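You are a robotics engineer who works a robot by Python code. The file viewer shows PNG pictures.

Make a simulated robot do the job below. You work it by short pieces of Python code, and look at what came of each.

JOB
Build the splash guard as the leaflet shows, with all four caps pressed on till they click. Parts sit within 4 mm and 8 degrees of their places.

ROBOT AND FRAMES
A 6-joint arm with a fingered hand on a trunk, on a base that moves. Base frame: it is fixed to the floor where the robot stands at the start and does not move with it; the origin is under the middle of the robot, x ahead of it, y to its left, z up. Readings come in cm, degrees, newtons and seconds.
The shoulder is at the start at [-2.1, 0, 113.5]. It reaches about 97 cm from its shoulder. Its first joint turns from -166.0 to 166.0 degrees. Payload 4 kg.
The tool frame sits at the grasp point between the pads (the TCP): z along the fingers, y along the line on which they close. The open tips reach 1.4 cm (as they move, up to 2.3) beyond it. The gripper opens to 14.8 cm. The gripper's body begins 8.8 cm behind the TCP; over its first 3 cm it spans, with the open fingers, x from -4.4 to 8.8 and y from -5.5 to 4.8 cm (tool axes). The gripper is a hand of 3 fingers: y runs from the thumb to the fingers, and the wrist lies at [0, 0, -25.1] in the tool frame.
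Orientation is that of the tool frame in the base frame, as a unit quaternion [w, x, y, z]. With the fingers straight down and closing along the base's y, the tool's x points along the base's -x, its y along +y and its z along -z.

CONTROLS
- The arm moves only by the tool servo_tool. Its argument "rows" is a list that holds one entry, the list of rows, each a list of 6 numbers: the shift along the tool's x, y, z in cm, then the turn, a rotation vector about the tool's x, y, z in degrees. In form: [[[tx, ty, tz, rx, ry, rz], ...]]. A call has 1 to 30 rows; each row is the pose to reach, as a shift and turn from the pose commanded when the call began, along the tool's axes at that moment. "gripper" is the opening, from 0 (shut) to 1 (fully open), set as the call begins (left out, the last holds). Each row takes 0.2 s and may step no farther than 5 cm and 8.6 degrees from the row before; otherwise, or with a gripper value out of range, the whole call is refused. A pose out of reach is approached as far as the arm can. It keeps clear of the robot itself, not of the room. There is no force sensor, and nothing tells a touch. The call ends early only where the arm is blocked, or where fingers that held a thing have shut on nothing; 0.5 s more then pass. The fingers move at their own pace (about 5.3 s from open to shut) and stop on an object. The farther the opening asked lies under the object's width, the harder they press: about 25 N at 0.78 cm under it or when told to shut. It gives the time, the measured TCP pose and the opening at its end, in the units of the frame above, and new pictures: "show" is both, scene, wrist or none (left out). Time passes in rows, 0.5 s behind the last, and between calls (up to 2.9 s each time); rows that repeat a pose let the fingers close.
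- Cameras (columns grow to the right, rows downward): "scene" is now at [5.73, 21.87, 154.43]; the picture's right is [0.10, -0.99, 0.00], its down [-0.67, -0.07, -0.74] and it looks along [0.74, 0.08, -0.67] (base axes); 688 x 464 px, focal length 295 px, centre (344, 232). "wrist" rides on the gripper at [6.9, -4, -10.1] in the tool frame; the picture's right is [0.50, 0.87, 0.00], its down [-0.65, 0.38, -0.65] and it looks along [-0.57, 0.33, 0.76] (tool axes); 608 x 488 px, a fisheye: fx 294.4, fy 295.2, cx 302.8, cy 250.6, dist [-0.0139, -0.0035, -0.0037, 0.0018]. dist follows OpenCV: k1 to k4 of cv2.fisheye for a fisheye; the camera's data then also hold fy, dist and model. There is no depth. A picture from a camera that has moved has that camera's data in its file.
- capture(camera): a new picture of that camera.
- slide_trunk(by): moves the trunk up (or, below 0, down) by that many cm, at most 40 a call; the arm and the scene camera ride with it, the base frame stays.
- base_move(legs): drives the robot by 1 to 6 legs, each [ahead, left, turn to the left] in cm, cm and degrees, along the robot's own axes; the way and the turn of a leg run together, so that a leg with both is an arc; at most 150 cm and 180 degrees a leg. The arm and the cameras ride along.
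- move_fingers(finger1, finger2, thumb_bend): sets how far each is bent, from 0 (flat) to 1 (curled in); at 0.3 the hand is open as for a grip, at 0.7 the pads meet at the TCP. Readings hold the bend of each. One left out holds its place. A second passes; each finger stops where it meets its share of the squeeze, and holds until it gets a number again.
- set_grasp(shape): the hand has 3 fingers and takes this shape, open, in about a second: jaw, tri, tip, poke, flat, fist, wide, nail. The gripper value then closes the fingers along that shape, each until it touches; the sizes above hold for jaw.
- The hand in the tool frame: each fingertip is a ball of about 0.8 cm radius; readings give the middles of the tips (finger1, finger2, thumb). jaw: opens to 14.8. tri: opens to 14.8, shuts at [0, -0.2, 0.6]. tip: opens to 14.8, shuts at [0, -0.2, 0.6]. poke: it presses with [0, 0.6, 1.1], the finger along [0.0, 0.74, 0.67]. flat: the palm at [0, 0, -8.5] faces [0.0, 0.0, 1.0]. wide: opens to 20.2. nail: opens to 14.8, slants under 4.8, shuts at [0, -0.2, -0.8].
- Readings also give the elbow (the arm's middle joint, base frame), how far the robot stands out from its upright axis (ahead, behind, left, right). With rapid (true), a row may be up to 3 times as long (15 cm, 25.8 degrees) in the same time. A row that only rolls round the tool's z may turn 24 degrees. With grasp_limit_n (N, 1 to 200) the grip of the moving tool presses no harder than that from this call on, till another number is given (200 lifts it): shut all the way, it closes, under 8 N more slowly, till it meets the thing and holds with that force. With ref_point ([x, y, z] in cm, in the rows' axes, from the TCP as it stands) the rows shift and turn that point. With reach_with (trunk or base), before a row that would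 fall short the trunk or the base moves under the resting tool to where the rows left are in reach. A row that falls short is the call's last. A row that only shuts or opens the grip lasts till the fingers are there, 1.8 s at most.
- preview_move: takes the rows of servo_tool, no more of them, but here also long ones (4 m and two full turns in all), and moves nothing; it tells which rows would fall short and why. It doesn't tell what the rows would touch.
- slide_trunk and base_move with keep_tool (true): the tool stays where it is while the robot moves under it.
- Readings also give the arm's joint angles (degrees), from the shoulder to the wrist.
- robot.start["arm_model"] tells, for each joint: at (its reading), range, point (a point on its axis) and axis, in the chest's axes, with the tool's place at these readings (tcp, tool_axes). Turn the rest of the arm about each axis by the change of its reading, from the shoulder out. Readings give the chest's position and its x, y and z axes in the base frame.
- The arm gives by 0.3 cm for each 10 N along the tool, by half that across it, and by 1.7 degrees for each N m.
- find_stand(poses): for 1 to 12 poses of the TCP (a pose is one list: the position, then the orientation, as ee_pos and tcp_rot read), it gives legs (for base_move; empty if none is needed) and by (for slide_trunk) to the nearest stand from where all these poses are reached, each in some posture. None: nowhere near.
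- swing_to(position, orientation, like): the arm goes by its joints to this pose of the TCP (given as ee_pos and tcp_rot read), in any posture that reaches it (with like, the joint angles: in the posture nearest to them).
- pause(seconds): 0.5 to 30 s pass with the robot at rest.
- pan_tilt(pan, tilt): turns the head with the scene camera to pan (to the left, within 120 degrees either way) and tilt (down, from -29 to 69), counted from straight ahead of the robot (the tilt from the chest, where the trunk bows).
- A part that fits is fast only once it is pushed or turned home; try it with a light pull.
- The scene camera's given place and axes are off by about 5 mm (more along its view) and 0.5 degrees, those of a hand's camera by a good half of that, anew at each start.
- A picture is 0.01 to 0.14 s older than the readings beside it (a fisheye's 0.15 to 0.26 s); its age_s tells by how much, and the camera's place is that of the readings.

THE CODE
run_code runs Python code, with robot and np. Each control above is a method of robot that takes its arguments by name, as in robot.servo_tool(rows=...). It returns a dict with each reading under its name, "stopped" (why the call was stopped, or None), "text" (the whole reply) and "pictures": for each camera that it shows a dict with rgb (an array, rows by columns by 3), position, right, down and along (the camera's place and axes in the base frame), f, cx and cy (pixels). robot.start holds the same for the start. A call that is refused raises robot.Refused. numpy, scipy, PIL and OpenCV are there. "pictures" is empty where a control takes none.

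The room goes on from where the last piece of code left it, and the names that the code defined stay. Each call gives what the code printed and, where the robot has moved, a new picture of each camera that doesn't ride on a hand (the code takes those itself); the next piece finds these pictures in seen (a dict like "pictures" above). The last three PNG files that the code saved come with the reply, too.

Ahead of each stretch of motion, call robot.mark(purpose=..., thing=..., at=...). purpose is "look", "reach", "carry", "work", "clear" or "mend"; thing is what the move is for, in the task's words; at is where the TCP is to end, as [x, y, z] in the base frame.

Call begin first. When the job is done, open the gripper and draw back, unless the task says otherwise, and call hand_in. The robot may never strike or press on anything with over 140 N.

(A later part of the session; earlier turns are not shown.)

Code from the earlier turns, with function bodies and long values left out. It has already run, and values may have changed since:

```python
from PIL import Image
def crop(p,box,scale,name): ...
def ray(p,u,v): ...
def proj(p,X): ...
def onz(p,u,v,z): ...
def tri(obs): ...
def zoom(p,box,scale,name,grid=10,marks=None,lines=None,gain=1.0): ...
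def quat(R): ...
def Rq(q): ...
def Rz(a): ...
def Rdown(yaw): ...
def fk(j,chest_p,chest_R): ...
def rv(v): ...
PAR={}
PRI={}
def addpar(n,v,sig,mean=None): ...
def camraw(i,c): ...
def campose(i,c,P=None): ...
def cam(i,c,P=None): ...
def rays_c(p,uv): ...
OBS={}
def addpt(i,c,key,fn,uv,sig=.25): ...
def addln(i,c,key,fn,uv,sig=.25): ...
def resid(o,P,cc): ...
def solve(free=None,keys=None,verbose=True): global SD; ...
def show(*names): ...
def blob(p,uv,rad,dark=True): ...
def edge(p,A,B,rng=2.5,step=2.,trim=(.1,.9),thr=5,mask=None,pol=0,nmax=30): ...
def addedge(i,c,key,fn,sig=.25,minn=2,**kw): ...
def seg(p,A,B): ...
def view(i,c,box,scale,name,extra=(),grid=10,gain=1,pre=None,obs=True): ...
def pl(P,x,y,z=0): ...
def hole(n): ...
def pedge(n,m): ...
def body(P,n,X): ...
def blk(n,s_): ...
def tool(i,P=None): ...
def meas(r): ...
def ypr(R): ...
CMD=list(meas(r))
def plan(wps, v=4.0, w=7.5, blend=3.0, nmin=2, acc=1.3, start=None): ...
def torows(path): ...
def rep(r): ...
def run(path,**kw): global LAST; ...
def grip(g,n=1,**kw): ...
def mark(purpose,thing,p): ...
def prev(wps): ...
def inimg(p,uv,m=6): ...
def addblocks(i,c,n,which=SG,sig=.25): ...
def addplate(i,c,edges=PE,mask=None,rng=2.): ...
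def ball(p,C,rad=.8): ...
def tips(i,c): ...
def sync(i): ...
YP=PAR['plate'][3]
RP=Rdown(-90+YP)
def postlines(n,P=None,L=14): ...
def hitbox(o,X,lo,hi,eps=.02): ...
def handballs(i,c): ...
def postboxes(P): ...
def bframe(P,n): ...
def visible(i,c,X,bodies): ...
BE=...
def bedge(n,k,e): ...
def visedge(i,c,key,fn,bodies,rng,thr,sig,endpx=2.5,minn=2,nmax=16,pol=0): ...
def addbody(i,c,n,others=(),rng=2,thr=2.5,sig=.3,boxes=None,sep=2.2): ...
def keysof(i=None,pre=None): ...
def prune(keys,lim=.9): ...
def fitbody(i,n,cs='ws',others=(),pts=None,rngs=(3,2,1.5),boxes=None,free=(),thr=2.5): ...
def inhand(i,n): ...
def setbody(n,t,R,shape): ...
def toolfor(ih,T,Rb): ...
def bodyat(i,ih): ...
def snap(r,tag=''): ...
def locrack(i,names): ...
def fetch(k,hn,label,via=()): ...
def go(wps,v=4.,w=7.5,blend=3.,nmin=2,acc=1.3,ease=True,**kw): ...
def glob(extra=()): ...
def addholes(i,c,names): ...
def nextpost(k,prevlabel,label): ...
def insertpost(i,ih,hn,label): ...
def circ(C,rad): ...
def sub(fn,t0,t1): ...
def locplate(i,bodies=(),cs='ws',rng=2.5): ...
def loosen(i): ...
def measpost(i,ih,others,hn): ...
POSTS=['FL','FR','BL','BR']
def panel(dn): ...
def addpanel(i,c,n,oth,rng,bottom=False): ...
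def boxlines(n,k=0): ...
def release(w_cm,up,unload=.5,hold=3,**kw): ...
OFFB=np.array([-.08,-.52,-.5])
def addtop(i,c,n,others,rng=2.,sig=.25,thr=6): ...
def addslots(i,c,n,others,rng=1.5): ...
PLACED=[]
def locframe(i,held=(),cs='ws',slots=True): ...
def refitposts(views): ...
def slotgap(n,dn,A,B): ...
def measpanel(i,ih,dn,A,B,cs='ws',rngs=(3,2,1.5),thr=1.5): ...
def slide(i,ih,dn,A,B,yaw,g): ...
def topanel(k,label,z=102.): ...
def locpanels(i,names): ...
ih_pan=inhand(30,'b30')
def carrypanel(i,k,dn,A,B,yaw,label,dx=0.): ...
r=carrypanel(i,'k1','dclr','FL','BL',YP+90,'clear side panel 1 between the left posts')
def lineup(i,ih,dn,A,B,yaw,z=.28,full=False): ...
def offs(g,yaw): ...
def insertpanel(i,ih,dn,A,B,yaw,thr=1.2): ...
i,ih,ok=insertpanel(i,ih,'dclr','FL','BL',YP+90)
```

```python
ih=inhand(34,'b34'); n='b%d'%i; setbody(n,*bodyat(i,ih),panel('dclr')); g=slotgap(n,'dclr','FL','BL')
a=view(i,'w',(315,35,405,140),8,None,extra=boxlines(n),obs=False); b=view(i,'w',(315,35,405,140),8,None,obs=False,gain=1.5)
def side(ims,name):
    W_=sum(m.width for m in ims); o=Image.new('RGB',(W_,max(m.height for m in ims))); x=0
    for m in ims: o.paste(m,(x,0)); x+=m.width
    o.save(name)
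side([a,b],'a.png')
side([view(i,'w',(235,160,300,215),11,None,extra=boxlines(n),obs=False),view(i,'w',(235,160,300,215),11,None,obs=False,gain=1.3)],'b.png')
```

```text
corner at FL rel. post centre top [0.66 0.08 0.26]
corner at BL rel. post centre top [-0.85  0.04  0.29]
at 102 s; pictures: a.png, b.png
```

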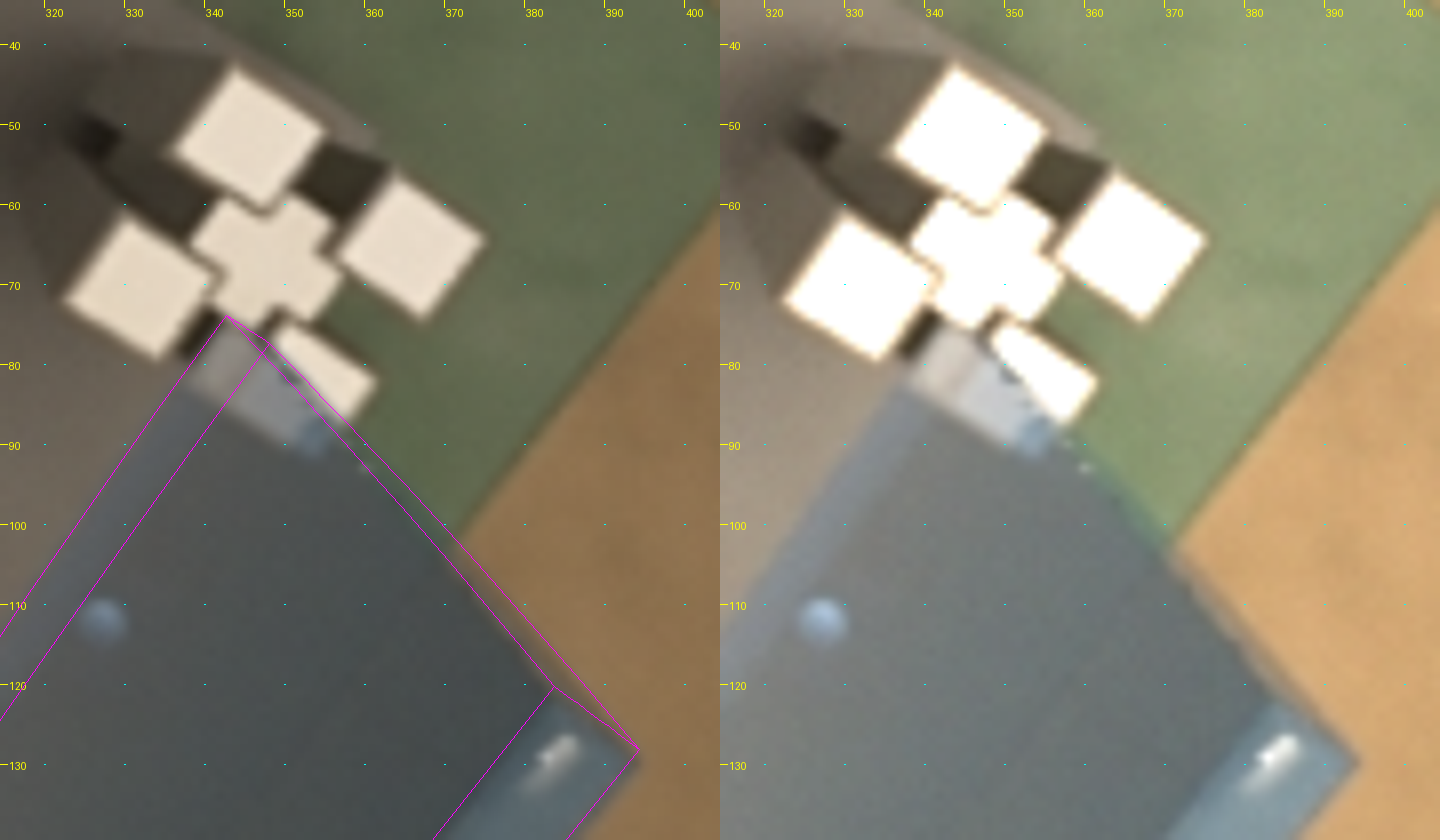

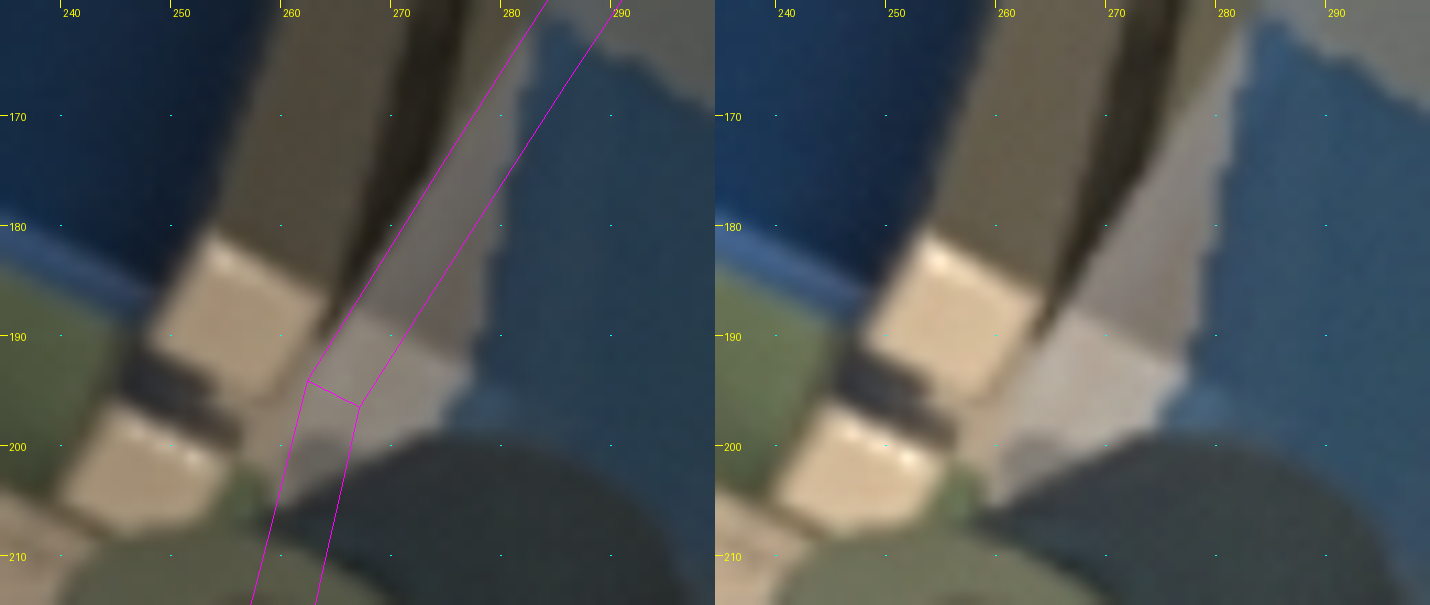

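```python
PAR['dclr'][1]=12.38
def measpanel(i,ih,dn,A,B,cs='ws',rngs=(3,2,1.5),thr=1.5,tight=False):
    for k in keysof(i): OBS.pop(k)
    loosen(i); n='b%d'%i; setbody(n,*bodyat(i,ih),panel(dn)); locframe(i,[n])
    setbody(n,*bodyat(i,ih),panel(dn))
    if tight: PRI[n]=(PRI[n][0],np.array([.05,.05,.1,.1,.1,.2]))
    fitbody(i,n,others=POSTS+PLACED,rngs=rngs,thr=thr,cs=cs)
    ih2=inhand(i,n); print('in hand',ih2[0],ih2[0]+ih2[1]@[0,0,-PAR[dn][2]]); g=slotgap(n,dn,A,B)
    print('tool',tool(i)[0],ypr(tool(i)[1]),'cmd',CMD[0],ypr(CMD[1]))
    return ih2,g
def enter(ih,d,dn,A,B,yaw,thr=1.2):
    r=go([(CMD[0]+[d[0],d[1],-.12],None),(CMD[0]+[d[0],d[1],d[2]-.5],None)],v=.25,acc=.2,blend=.05)
    i=snap(r,'entering'); ih,g=measpanel(i,ih,dn,A,B,thr=thr,tight=True)
    if max(g[0][2],g[1][2])>-.3: print('CHECK'); return i,ih,False
    r=slide(i,ih,dn,A,B,yaw,g); i=snap(r,'down'); ih2,g=measpanel(i,ih,dn,A,B,thr=thr,tight=True)
    return i,ih,True
i,ih,ok=enter(ih,[.07,-.04,-.28],'dclr','FL','BL',YP+90)
view(i,'w',(0,0,608,488),2.3,'a.png',grid=50); view(i,'s',(240,240,430,435),7,'c.png')
```

```text
t 103.3 stop None | tcp [ 55.72  44.6  109.74] rot [-0.34 -1.    1.88] | cmd-meas [ 0.05 -0.22  0.27] | w 0.6 bend [0.71, 0.71, 0.68] tips [[0.51, 0.44, 0.28], [-0.53, 0.37, 0.45], [0.02, -0.95, 0.53]] | j [-44.1, 16.0, 0.0, 95.4, -6.5, 63.2, -45.1]
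snap 36 entering
pruned 1 of 93 wrist 50
rms px 0.32 median 0.197 n 339
vw36 [-0.13 -0.21  0.09  0.04  0.2   0.01] +- [0.02 0.02 0.01 0.04 0.04 0.02]
vs36 [-0.02 -0.01  0.03  0.02 -0.    0.02] +- [0.04 0.04 0.04 0.04 0.04 0.05]
pruned 1 of 12
rms px 0.351 median 0.179 n 109
b36 [ 55.75  44.08 110.81   0.11  -0.13  89.97] +- [0.01 0.01 0.02 0.05 0.07 0.06]
in hand [-0.04 -0.36 -0.83] [ 0.09 -0.24 12.17]
corner at FL rel. post centre top [ 0.78  0.05 -0.5 ]
corner at BL rel. post centre top [-0.81 -0.04 -0.46]
tool [ 55.71  44.44 109.97] [-0.4  -0.72  1.8 ] cmd [ 55.77  44.37 110.01] [-0.35 -0.71  1.98]
t 107.0 stop None | tcp [55.82 44.71 96.44] rot [-0.32 -0.89  2.69] | cmd-meas [-0.07 -0.26 -0.08] | w 0.6 bend [0.71, 0.71, 0.68] tips [[0.51, 0.44, 0.28], [-0.53, 0.37, 0.45], [0.02, -0.95, 0.53]] | j [-42.8, 26.4, 0.0, 103.9, -8.1, 44.5, -44.5]
snap 37 down
pruned 7 of 65 wrist 21
rms px 0.258 median 0.161 n 194
vw37 [-0.12 -0.17  0.05  0.04  0.01  0.08] +- [0.01 0.01 0.01 0.03 0.04 0.03]
vs37 [-0.01  0.    0.02  0.   -0.01 -0.  ] +- [0.04 0.04 0.04 0.04 0.04 0.05]
pruned 0 of 7
rms px 0.334 median 0.268 n 44
b37 [55.76 44.25 97.24 -0.19 -0.21 90.75] +- [0.01 0.01 0.04 0.06 0.09 0.07]
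in hand [ 0.   -0.31 -0.75] [ 0.15 -0.24 12.25]
corner at FL rel. post centre top [  0.8    0.06 -14.08]
corner at BL rel. post centre top [ -0.78   0.14 -14.02]
tool [55.76 44.55 96.48] [-0.47 -0.89  2.8 ] cmd [55.75 44.46 96.36] [-0.5  -0.6   2.34]
at 107 s; pictures: scene, a.png, c.png
```

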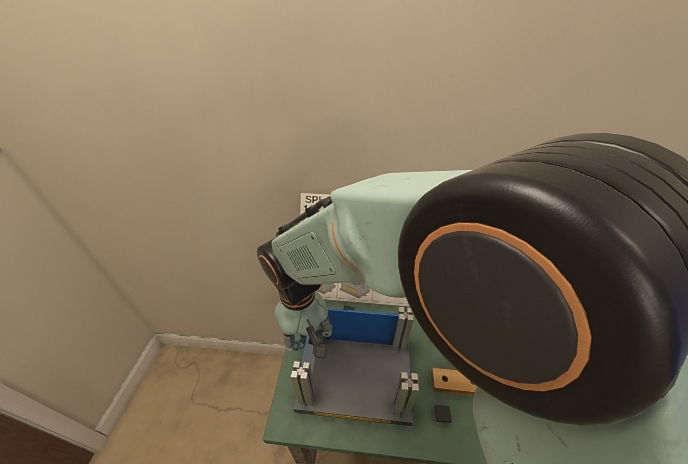

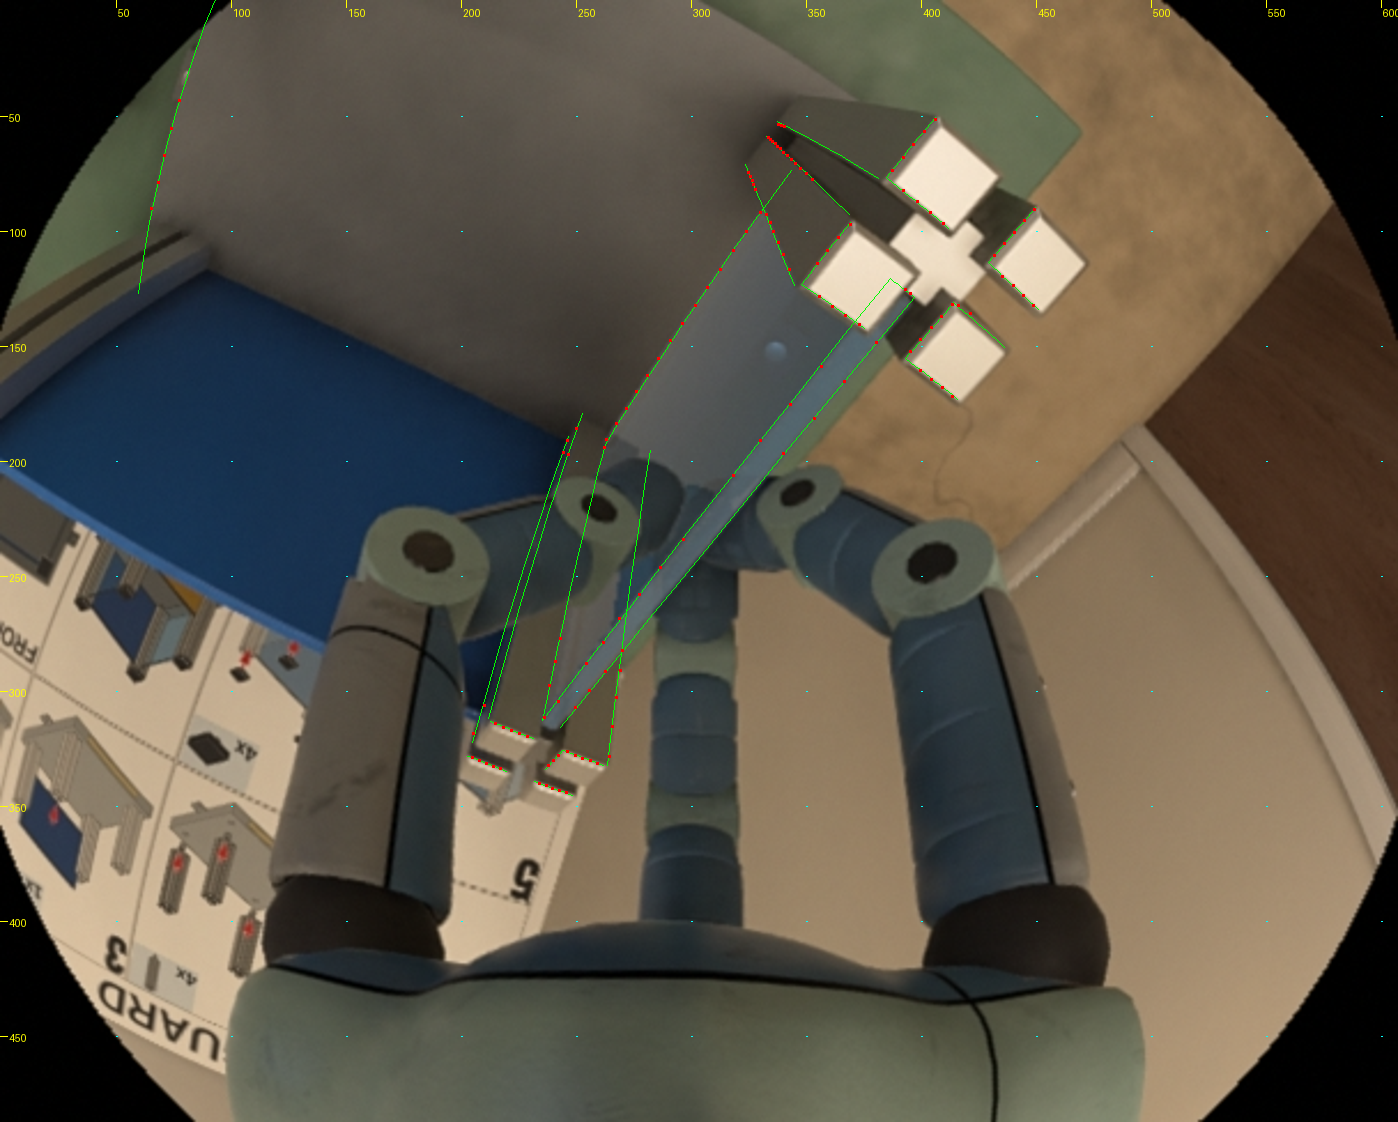

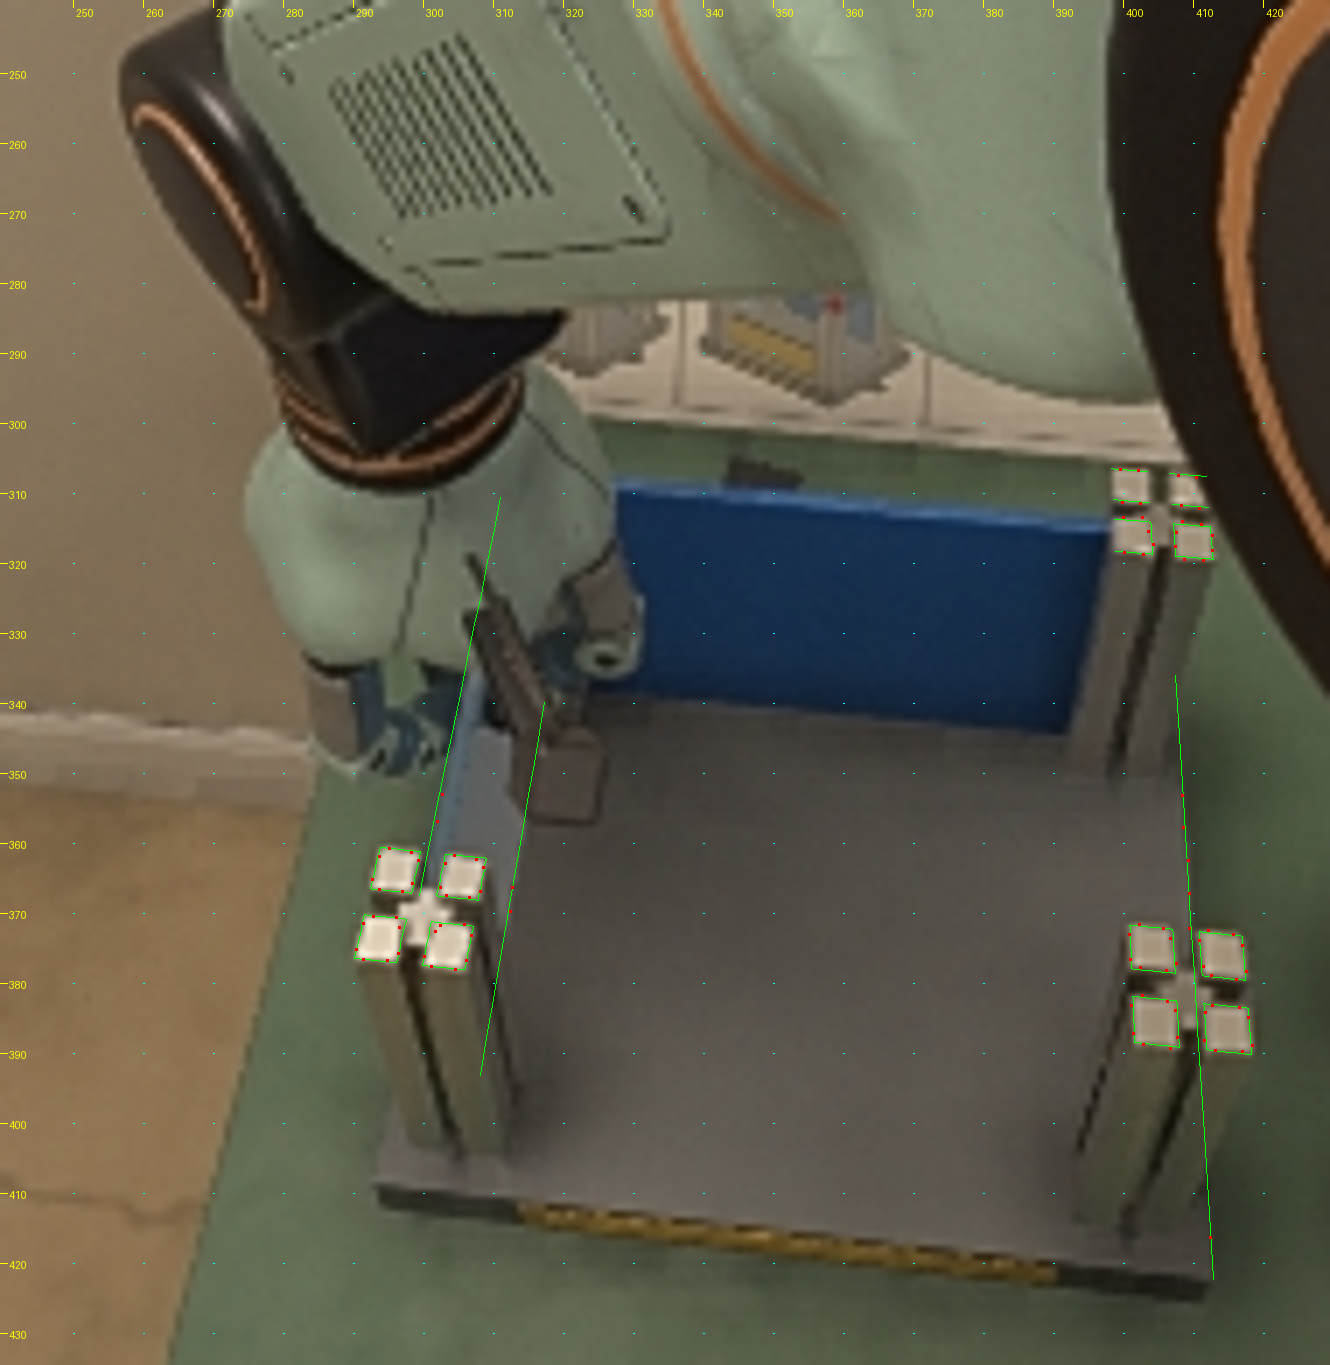

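```python
mark('clear','clear side panel 1',[CMD[0][0],CMD[0][1],102])
setbody('Pleft',pl(PAR,0,10,13),Rz(YP+90),panel('dclr')); PLACED.append('Pleft')
ih_clr=inhand(36,'b36')
r=topanel('k2','clear side panel 2')
i=snap(r,'over k2'); loosen(i)
def locpanels(i,names):
    for g in (5,3,2,1.25):
        for n in names:
            for j,e in enumerate(BE):
                if e[0][2]==0: continue
                A,B=bedge(n,0,e)(PAR); q=proj(cam(i,'w'),[A,B,(A+B)/2,PAR[n][:3]]); t_=q[1]-q[0]
                pol=int(np.sign(np.array([-t_[1],t_[0]])@(q[3]-q[2]))) if n=='yel' else 0
                if n=='yel' or g<4: visedge(i,'w','%s_0_%d'%(n,j),bedge(n,0,e),[n],g,1.5,.3,pol=pol)
        solve(['vw%d'%i],keysof(i))
    show('vw%d'%i); print([inhand(i,n)[0] for n in names],tool(i)[0],ypr(tool(i)[1]))
locpanels(i,['k2','yel'])
view(i,'w',(130,0,520,340),3.6,'a.png',extra=tips(i,'w'))
```

```text
t 108.4 stop None | tcp [55.8  44.72 96.41] rot [-0.45 -0.99  2.69] | cmd-meas [-0.05 -0.26  0.05] | w 2.22 bend [0.65, 0.64, 0.64] tips [[1.58, 0.97, 0.51], [-1.57, 1.02, 0.66], [-0.05, -1.92, 0.61]] | j [-42.8, 26.4, 0.0, 103.9, -8.1, 44.5, -44.5]
t 113.0 stop None | tcp [77.34  0.3  97.5 ] rot [ -0.16   0.02 -89.11] | cmd-meas [-0.41 -0.31  0.01] | w 2.24 bend [0.64, 0.64, 0.64] tips [[1.58, 0.97, 0.51], [-1.57, 1.02, 0.66], [-0.05, -1.92, 0.61]] | j [11.1, 37.3, 0.0, 77.9, 1.4, 57.8, -12.7]
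snap 38 over k2
rms px 0.189 median 0.176 n 30
rms px 0.712 median 0.147 n 42
rms px 0.459 median 0.143 n 41
rms px 0.209 median 0.129 n 40
vw38 [-0.07  0.06  0.01 -0.    0.05  0.09] +- [0.03 0.03 0.04 0.11 0.1  0.07]
[array([-0.37, -1.03,  2.23]), array([-0.32, -7.87, 10.23])] [77.44  0.3  97.54] [ -0.09   0.03 -89.08]
at 113 s; pictures: scene, a.png
```

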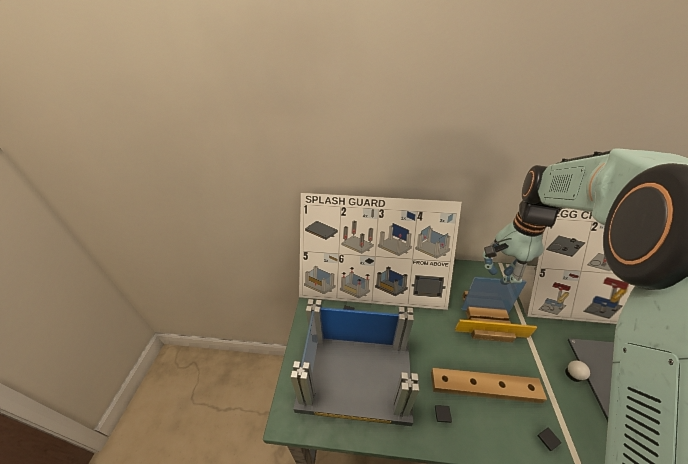

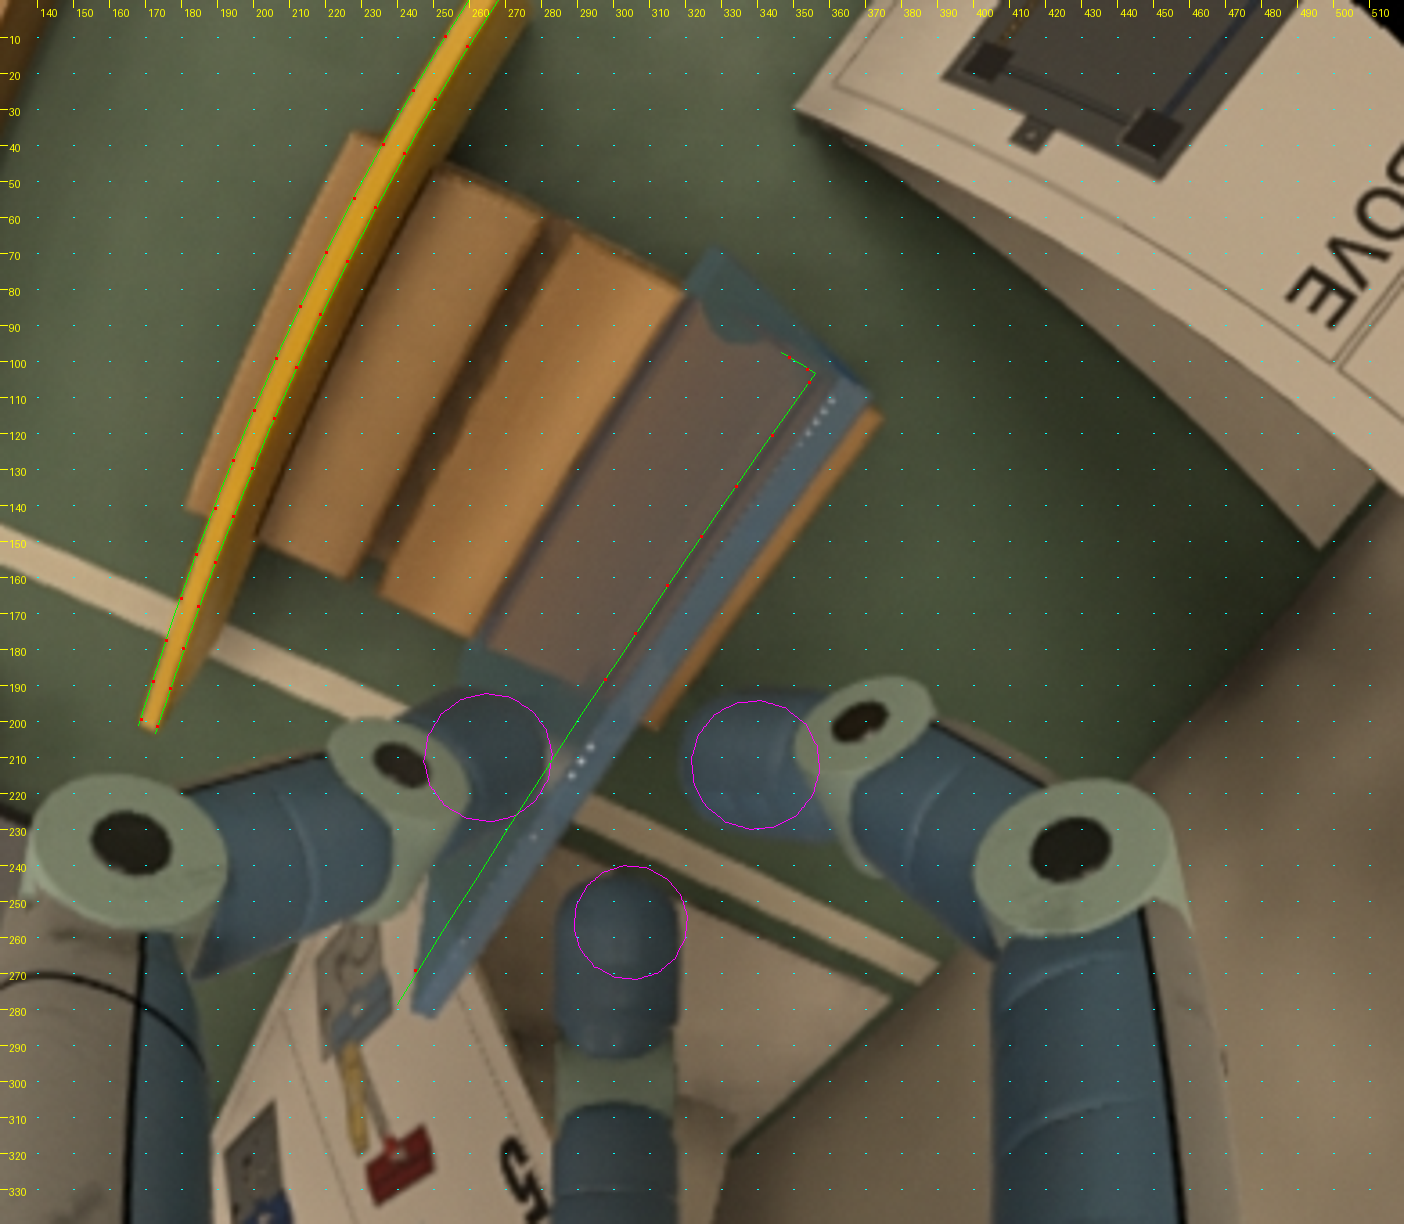

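```python
for k in keysof(i,'k2'): OBS.pop(k)
solve(['vw%d'%i],keysof(i))
setbody('k2b',PAR['k2'][:3]+[.7,0,0],Rz(YP),panel('dclr'))
t_,w_=.23,6.19
fitbody(i,'k2b',cs='w',rngs=(1.5,1.2),thr=1.2,pts=[('w',[-t_,w_,0],(363,104)),('w',[t_,w_,0],(371.3,110.3)),('w',[-t_,-w_,0],(243.6,280)),('w',[t_,-w_,0],(250.5,282.7)),('w',[-t_,w_,-13],(327,67.5)),('w',[-t_,-w_,-13],(257,182))])
print(inhand(i,'k2b')[0],body(PAR,'k2b',[0,0,-13]))
view(i,'w',(200,40,420,300),4,'a.png'); view(i,'s',(440,255,550,345),10,'c.png',extra=boxlines('k2b'))
```

```text
rms px 0.178 median 0.162 n 30
rms px 0.763 median 0.2 n 18
pruned 0 of 8
rms px 0.412 median 0.208 n 70
k2b [77.12  0.04 95.49 -0.27  3.05  0.21] +- [0.01 0.01 0.02 0.09 0.06 0.08]
[-0.19 -0.32  2.07] [76.43 -0.02 82.51]
at 113 s; pictures: a.png, c.png
```

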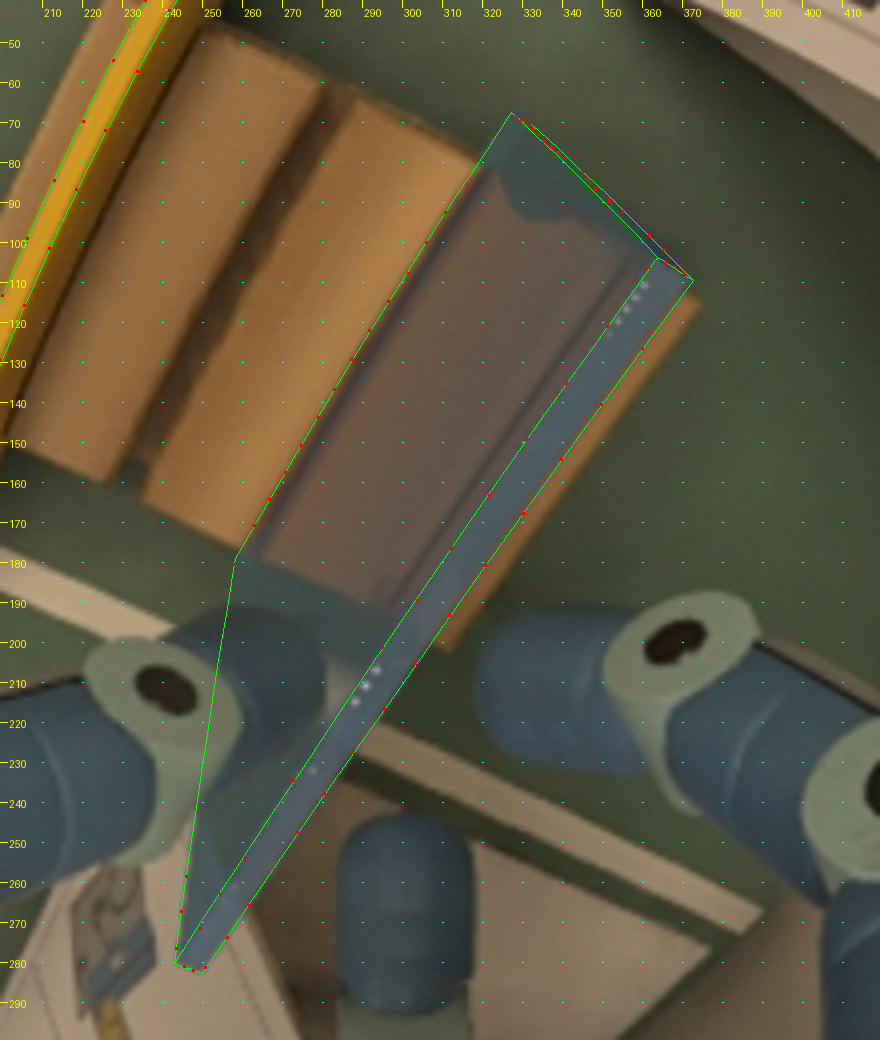

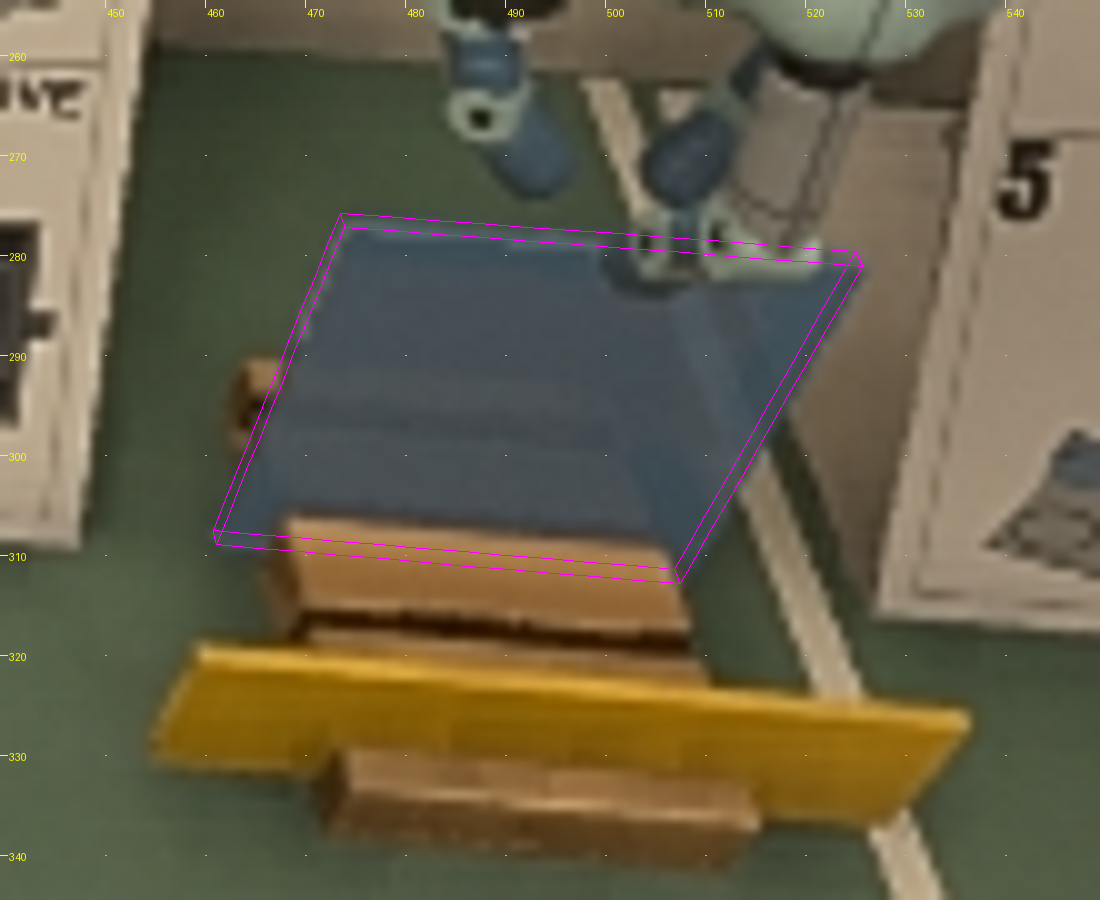

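```python
def carrypanel(i,top,Rg,dn,A,B,yaw,label,ihp,dx=0.,zend=.7):
    sync(i); tgt=np.array(top)-Rg@(OFFB+[dx,0,0]); h_=PAR[dn][2]
    r=go([(tgt-Rg@[0,0,2.1],Rg),(tgt,Rg)],v=.9,acc=.5,ease=False,blend=.3)
    r=grip(0,n=1,grasp_limit_n=25); assert .25<r['grip_width']<1.5
    M=(PAR[A][:3]+PAR[B][:3])/2; ihp=(ihp[0]+[dx,0,0],ihp[1])
    e=toolfor(ihp,M+[0,0,h_+zend],Rz(yaw)); mark('carry',label,e[0]-[0,0,14.7])
    z=e[0][2]+1.8
    path=plan([([tgt[0],tgt[1],z],None),([e[0][0],e[0][1],z],e[1]),e],v=3.2,acc=.6,blend=3.)
    pe,Re=path[-1]; path=path[:-1]+[(pe+.2*(path[-2][0]-pe),Re),(pe,Re)]
    return run(path)
r=carrypanel(i,[77.15,-.03,95.3],rv([0,3,0])@RP,'dclr','FR','BR',YP+90,'clear side panel 2 between the right posts',ih_clr)
i=snap(r,'k2 over right')
ih,g=measpanel(i,ih_clr,'dclr','FR','BR',rngs=(5,4,3,2,1.5),thr=1.2)
view(i,'w',(150,0,500,340),4,'a.png'); view(i,'s',(280,240,470,435),7,'c.png')
```

```text
t 114.4 stop None | tcp [77.48  0.11 94.64] rot [ -0.14   2.8  -89.59] | cmd-meas [ 0.16 -0.06  0.13] | w 2.24 bend [0.64, 0.64, 0.64] tips [[1.58, 0.97, 0.51], [-1.57, 1.02, 0.66], [-0.05, -1.92, 0.61]] | j [10.9, 41.5, 0.0, 74.9, 0.7, 59.5, -11.8]
t 116.0 stop None | tcp [77.49  0.11 94.6 ] rot [ -0.14   2.8  -89.59] | cmd-meas [ 0.15 -0.05  0.17] | w 0.53 bend [0.71, 0.71, 0.68] tips [[0.52, 0.43, 0.38], [-0.39, 0.44, 0.44], [0.02, -0.95, 0.53]] | j [10.9, 41.6, 0.0, 74.8, 0.7, 59.5, -11.7]
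t 121.3 stop None | tcp [ 55.64  24.49 110.94] rot [-0.53 -0.63  2.34] | cmd-meas [ 0.23 -0.05  0.21] | w 0.52 bend [0.71, 0.71, 0.68] tips [[0.52, 0.43, 0.38], [-0.39, 0.44, 0.44], [0.02, -0.95, 0.53]] | j [-21.0, -0.7, 0.0, 114.6, -3.7, 59.2, -69.7]
snap 39 k2 over right
pruned 6 of 84 wrist 46
rms px 0.343 median 0.227 n 330
vw39 [-0.33 -0.28  0.07  0.03  0.01 -0.  ] +- [0.02 0.02 0.02 0.04 0.04 0.02]
vs39 [-0.    0.    0.01 -0.    0.    0.02] +- [0.04 0.04 0.04 0.04 0.04 0.05]
pruned 1 of 12
rms px 0.277 median 0.179 n 100
b39 [ 55.68  23.89 112.05   0.02   0.24  92.88] +- [0.01 0.01 0.02 0.06 0.07 0.06]
in hand [-0.14 -0.4  -0.85] [ 0.01 -0.28 12.14]
corner at FR rel. post centre top [ 0.52 -0.46  0.79]
corner at BR rel. post centre top [-1.11  0.08  0.75]
tool [ 55.53  24.28 111.19] [-0.47 -0.44  2.33] cmd [ 55.88  24.44 111.15] [-0.5  -0.6   2.34]
at 121 s; pictures: scene, a.png, c.png
```

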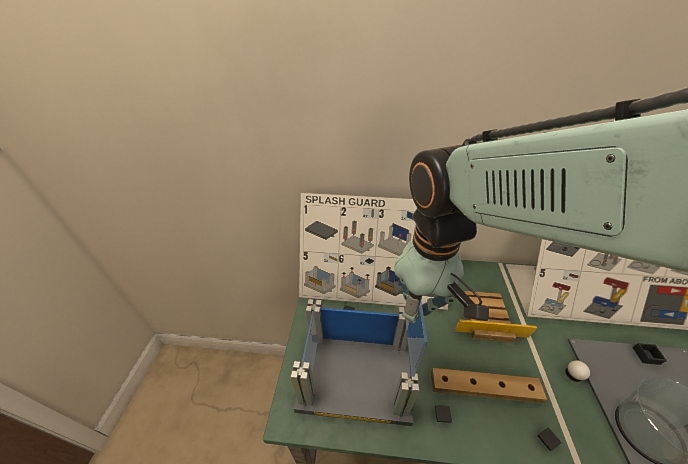

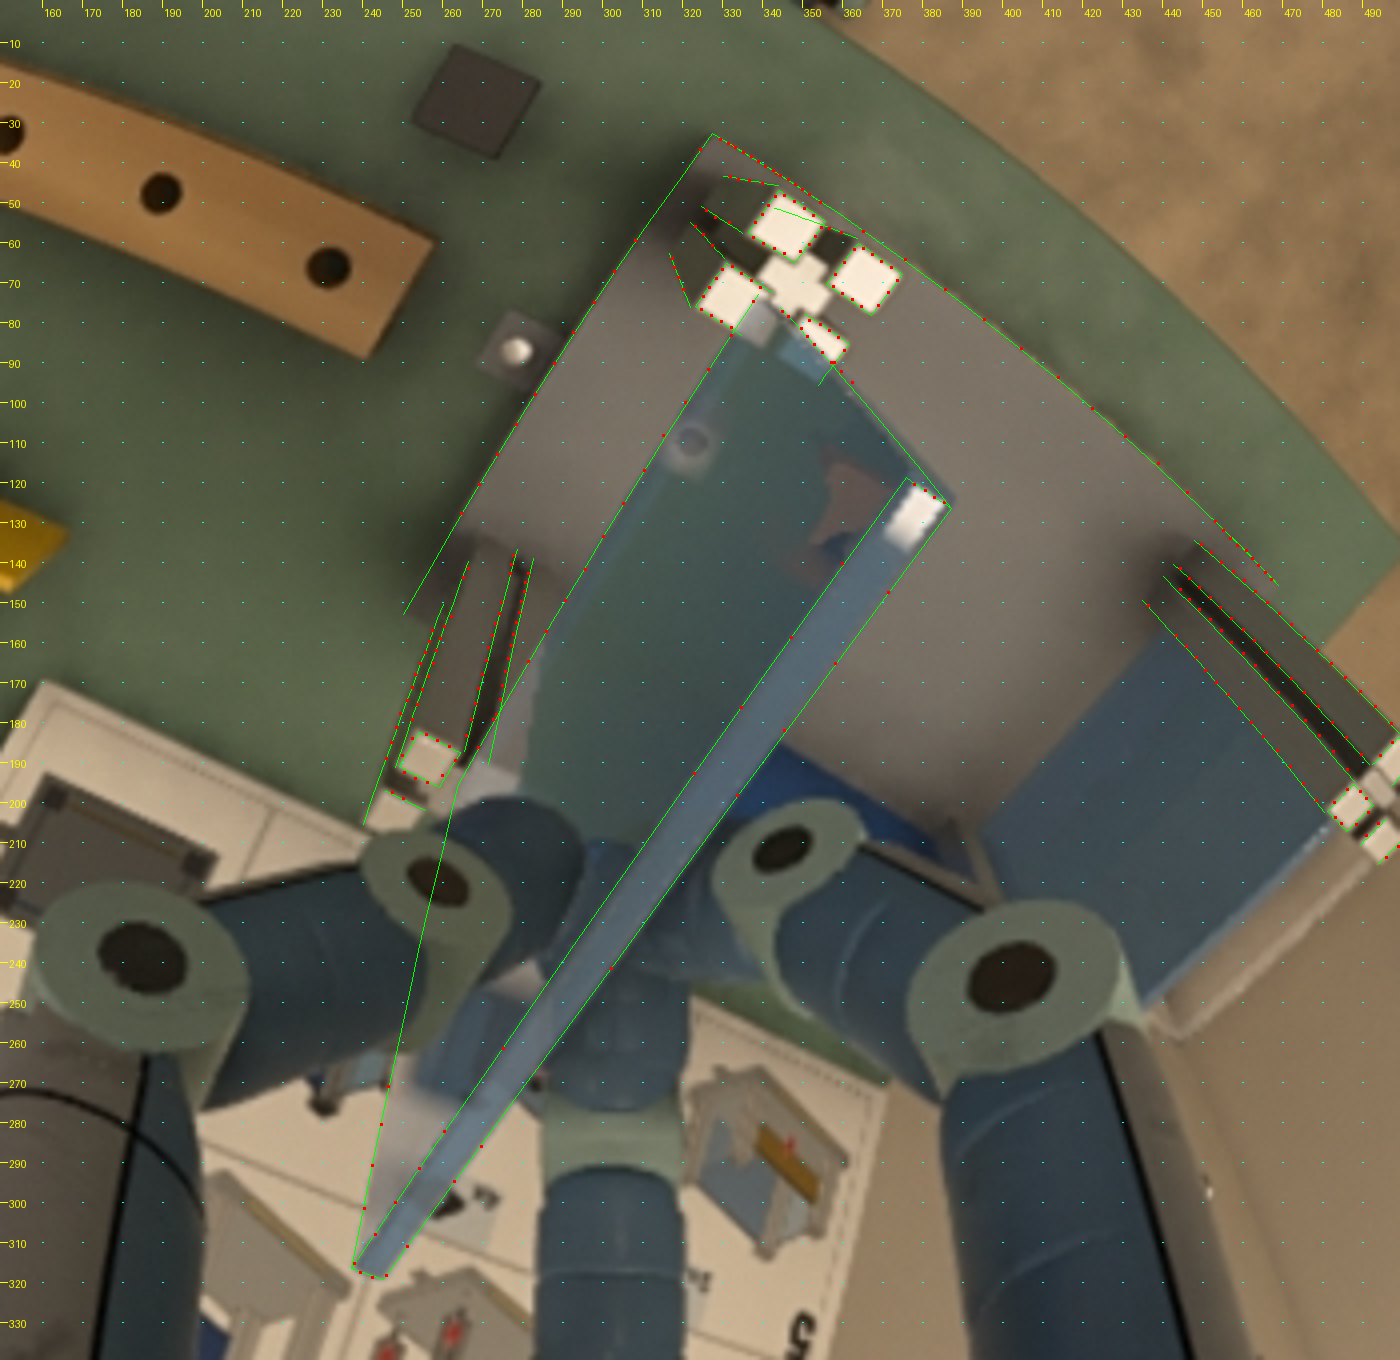

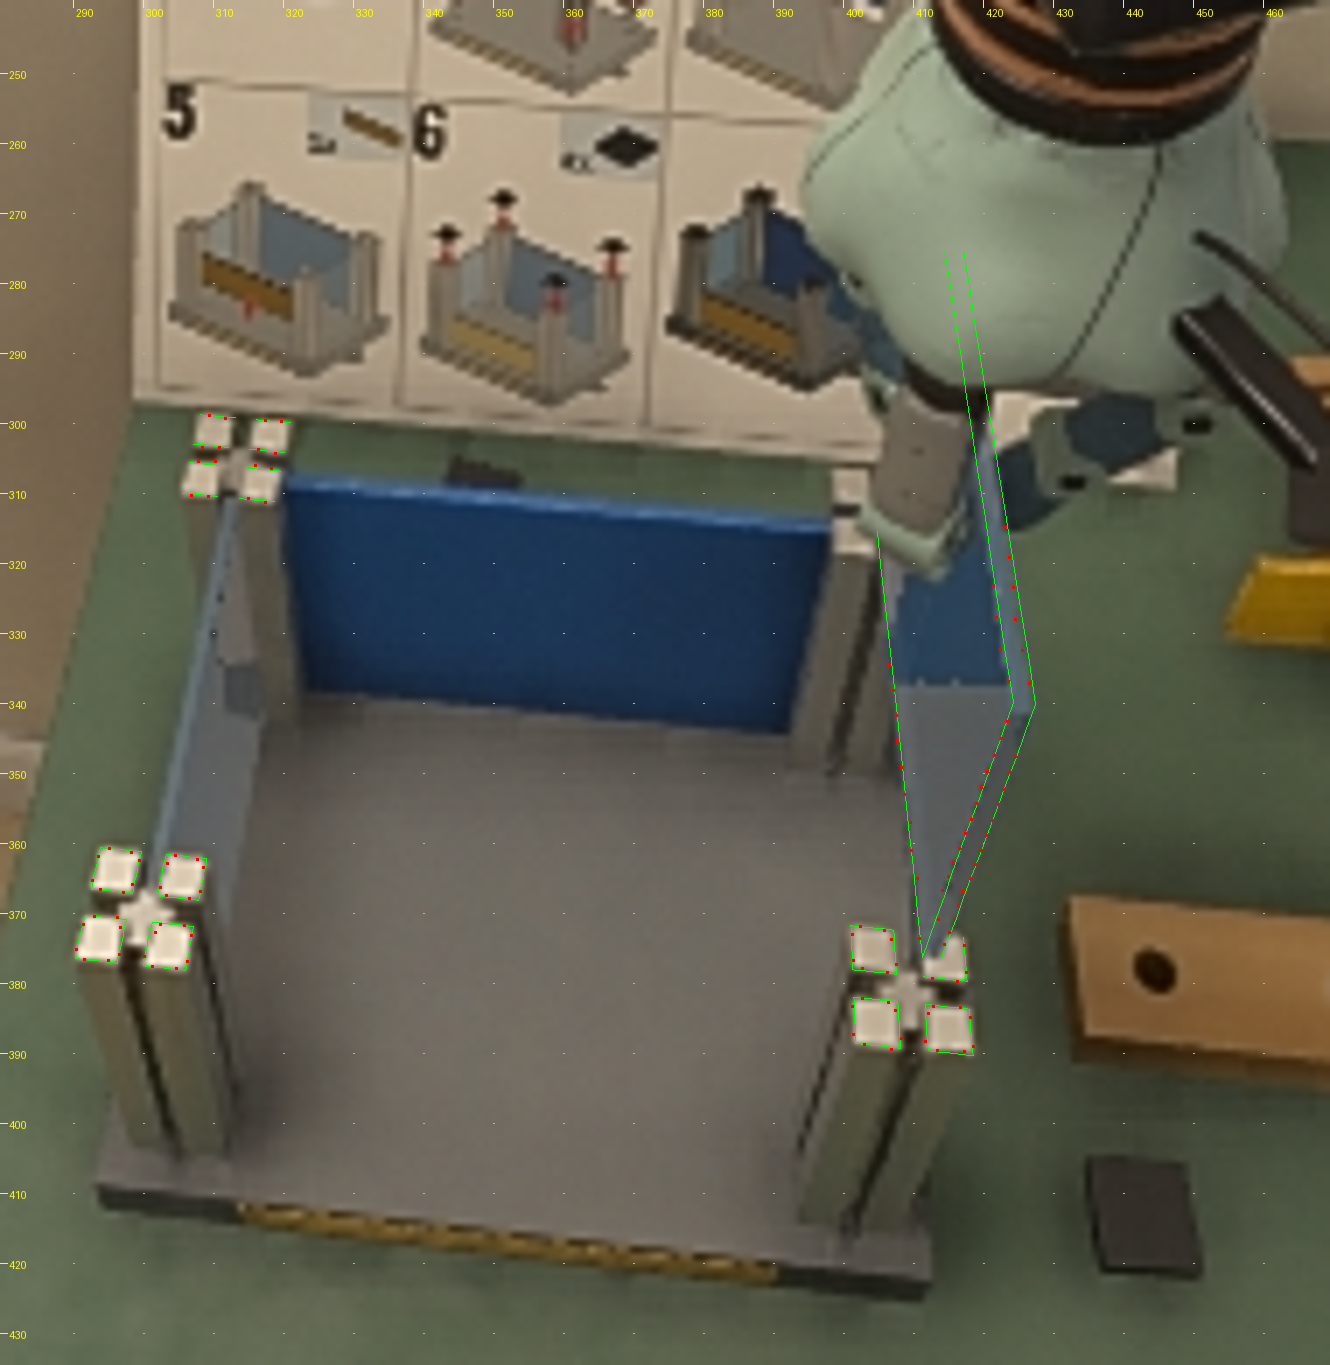

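```python
def insertpanel(i,ih,dn,A,B,yaw,thr=1.2):
    r=lineup(i,ih,dn,A,B,yaw); i=snap(r,'at slots'); ih,g=measpanel(i,ih,dn,A,B,thr=thr,tight=True); o=offs(g,yaw); print('OFF',o)
    if np.abs(o[:2]).max()>.16 or abs(o[2])>.17 or abs(o[0]-o[1])>.15: print('CHECK'); return i,ih,False
    d=Rz(YP)@(-(g[0]+g[1])/2)
    return enter(ih,d*[.8,.8,1],dn,A,B,yaw,thr)
i,ih,ok=insertpanel(i,ih,'dclr','FR','BR',YP+90)
view(i,'w',(0,0,608,488),2.3,'a.png',grid=50); view(i,'s',(280,240,470,435),7,'c.png')
```

```text
t 122.8 stop None | tcp [ 56.03  24.74 110.54] rot [-0.44 -0.75 -0.1 ] | cmd-meas [-0.19 -0.26  0.17] | w 0.52 bend [0.71, 0.71, 0.68] tips [[0.52, 0.43, 0.38], [-0.39, 0.44, 0.44], [0.02, -0.95, 0.53]] | j [-21.2, 0.1, 0.0, 114.5, -3.9, 58.4, -66.9]
snap 40 at slots
pruned 4 of 87 wrist 49
rms px 0.36 median 0.237 n 333
vw40 [-0.16 -0.32  0.04  0.11 -0.   -0.19] +- [0.02 0.01 0.01 0.04 0.04 0.02]
vs40 [ 0.    0.   -0.    0.    0.    0.01] +- [0.04 0.04 0.04 0.04 0.04 0.05]
pruned 0 of 12
rms px 0.255 median 0.14 n 105
b40 [ 56.    24.14 111.35  -0.06  -0.09  90.13] +- [0.01 0.01 0.03 0.05 0.05 0.06]
in hand [-0.15 -0.35 -0.71] [ 0.01 -0.26 12.29]
corner at FR rel. post centre top [0.9  0.07 0.05]
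corner at BR rel. post centre top [-0.71  0.01  0.08]
tool [ 55.86  24.49 110.63] [-0.47 -0.77 -0.3 ] cmd [ 55.84  24.47 110.71] [-0.5  -0.42 -0.14]
OFF [0.07 0.01 0.1 ]
t 123.9 stop None | tcp [ 55.95  24.56 110.09] rot [-0.57 -0.85 -0.21] | cmd-meas [-0.19 -0.12  0.05] | w 0.52 bend [0.71, 0.71, 0.68] tips [[0.52, 0.43, 0.38], [-0.39, 0.44, 0.44], [0.02, -0.95, 0.53]] | j [-21.1, 0.3, 0.0, 115.2, -3.9, 57.5, -66.9]
snap 41 entering
pruned 3 of 86 wrist 48
rms px 0.36 median 0.234 n 336
vw41 [-0.18 -0.25 -0.    0.25  0.06 -0.08] +- [0.02 0.01 0.02 0.04 0.04 0.02]
vs41 [-0.    0.   -0.    0.01  0.    0.01] +- [0.04 0.04 0.04 0.04 0.04 0.05]
pruned 0 of 13
rms px 0.338 median 0.138 n 107
b41 [ 55.92  24.12 110.97  -0.06   0.04  90.22] +- [0.01 0.01 0.01 0.05 0.05 0.05]
in hand [-0.14 -0.39 -0.86] [ 0.01 -0.31 12.14]
corner at FR rel. post centre top [ 0.8   0.04 -0.32]
corner at BR rel. post centre top [-0.81 -0.   -0.32]
tool [ 55.79  24.51 110.1 ] [-0.45 -0.61 -0.26] cmd [ 55.76  24.44 110.14] [-0.5  -0.42 -0.14]
t 127.6 stop None | tcp [56.07 24.71 96.33] rot [-0.57 -0.85 -0.21] | cmd-meas [-0.28 -0.23 -0.01] | w 0.53 bend [0.71, 0.71, 0.68] tips [[0.52, 0.43, 0.38], [-0.39, 0.44, 0.44], [0.02, -0.95, 0.53]] | j [-20.2, 13.5, 0.0, 124.4, -5.5, 35.1, -65.5]
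snap 42 down
pruned 12 of 79 wrist 38
rms px 0.433 median 0.248 n 324
vw42 [-0.2  -0.14  0.02 -0.14  0.08 -0.01] +- [0.   0.   0.01 0.02 0.02 0.02]
vs42 [-0.    0.02  0.01 -0.02  0.    0.02] +- [0.04 0.04 0.04 0.04 0.04 0.05]
pruned 0 of 9
rms px 0.304 median 0.152 n 50
b42 [55.83 24.14 97.39 -0.31 -0.04 90.59] +- [0.01 0.01 0.02 0.05 0.09 0.06]
in hand [-0.09 -0.39 -0.91] [ 0.06 -0.31 12.09]
corner at FR rel. post centre top [  0.73  -0.04 -13.91]
corner at BR rel. post centre top [ -0.89   0.01 -13.89]
tool [55.76 24.52 96.48] [-0.67 -0.68 -0.12] cmd [55.79 24.48 96.32] [-0.39 -0.65  0.03]
at 128 s; pictures: scene, a.png, c.png
```

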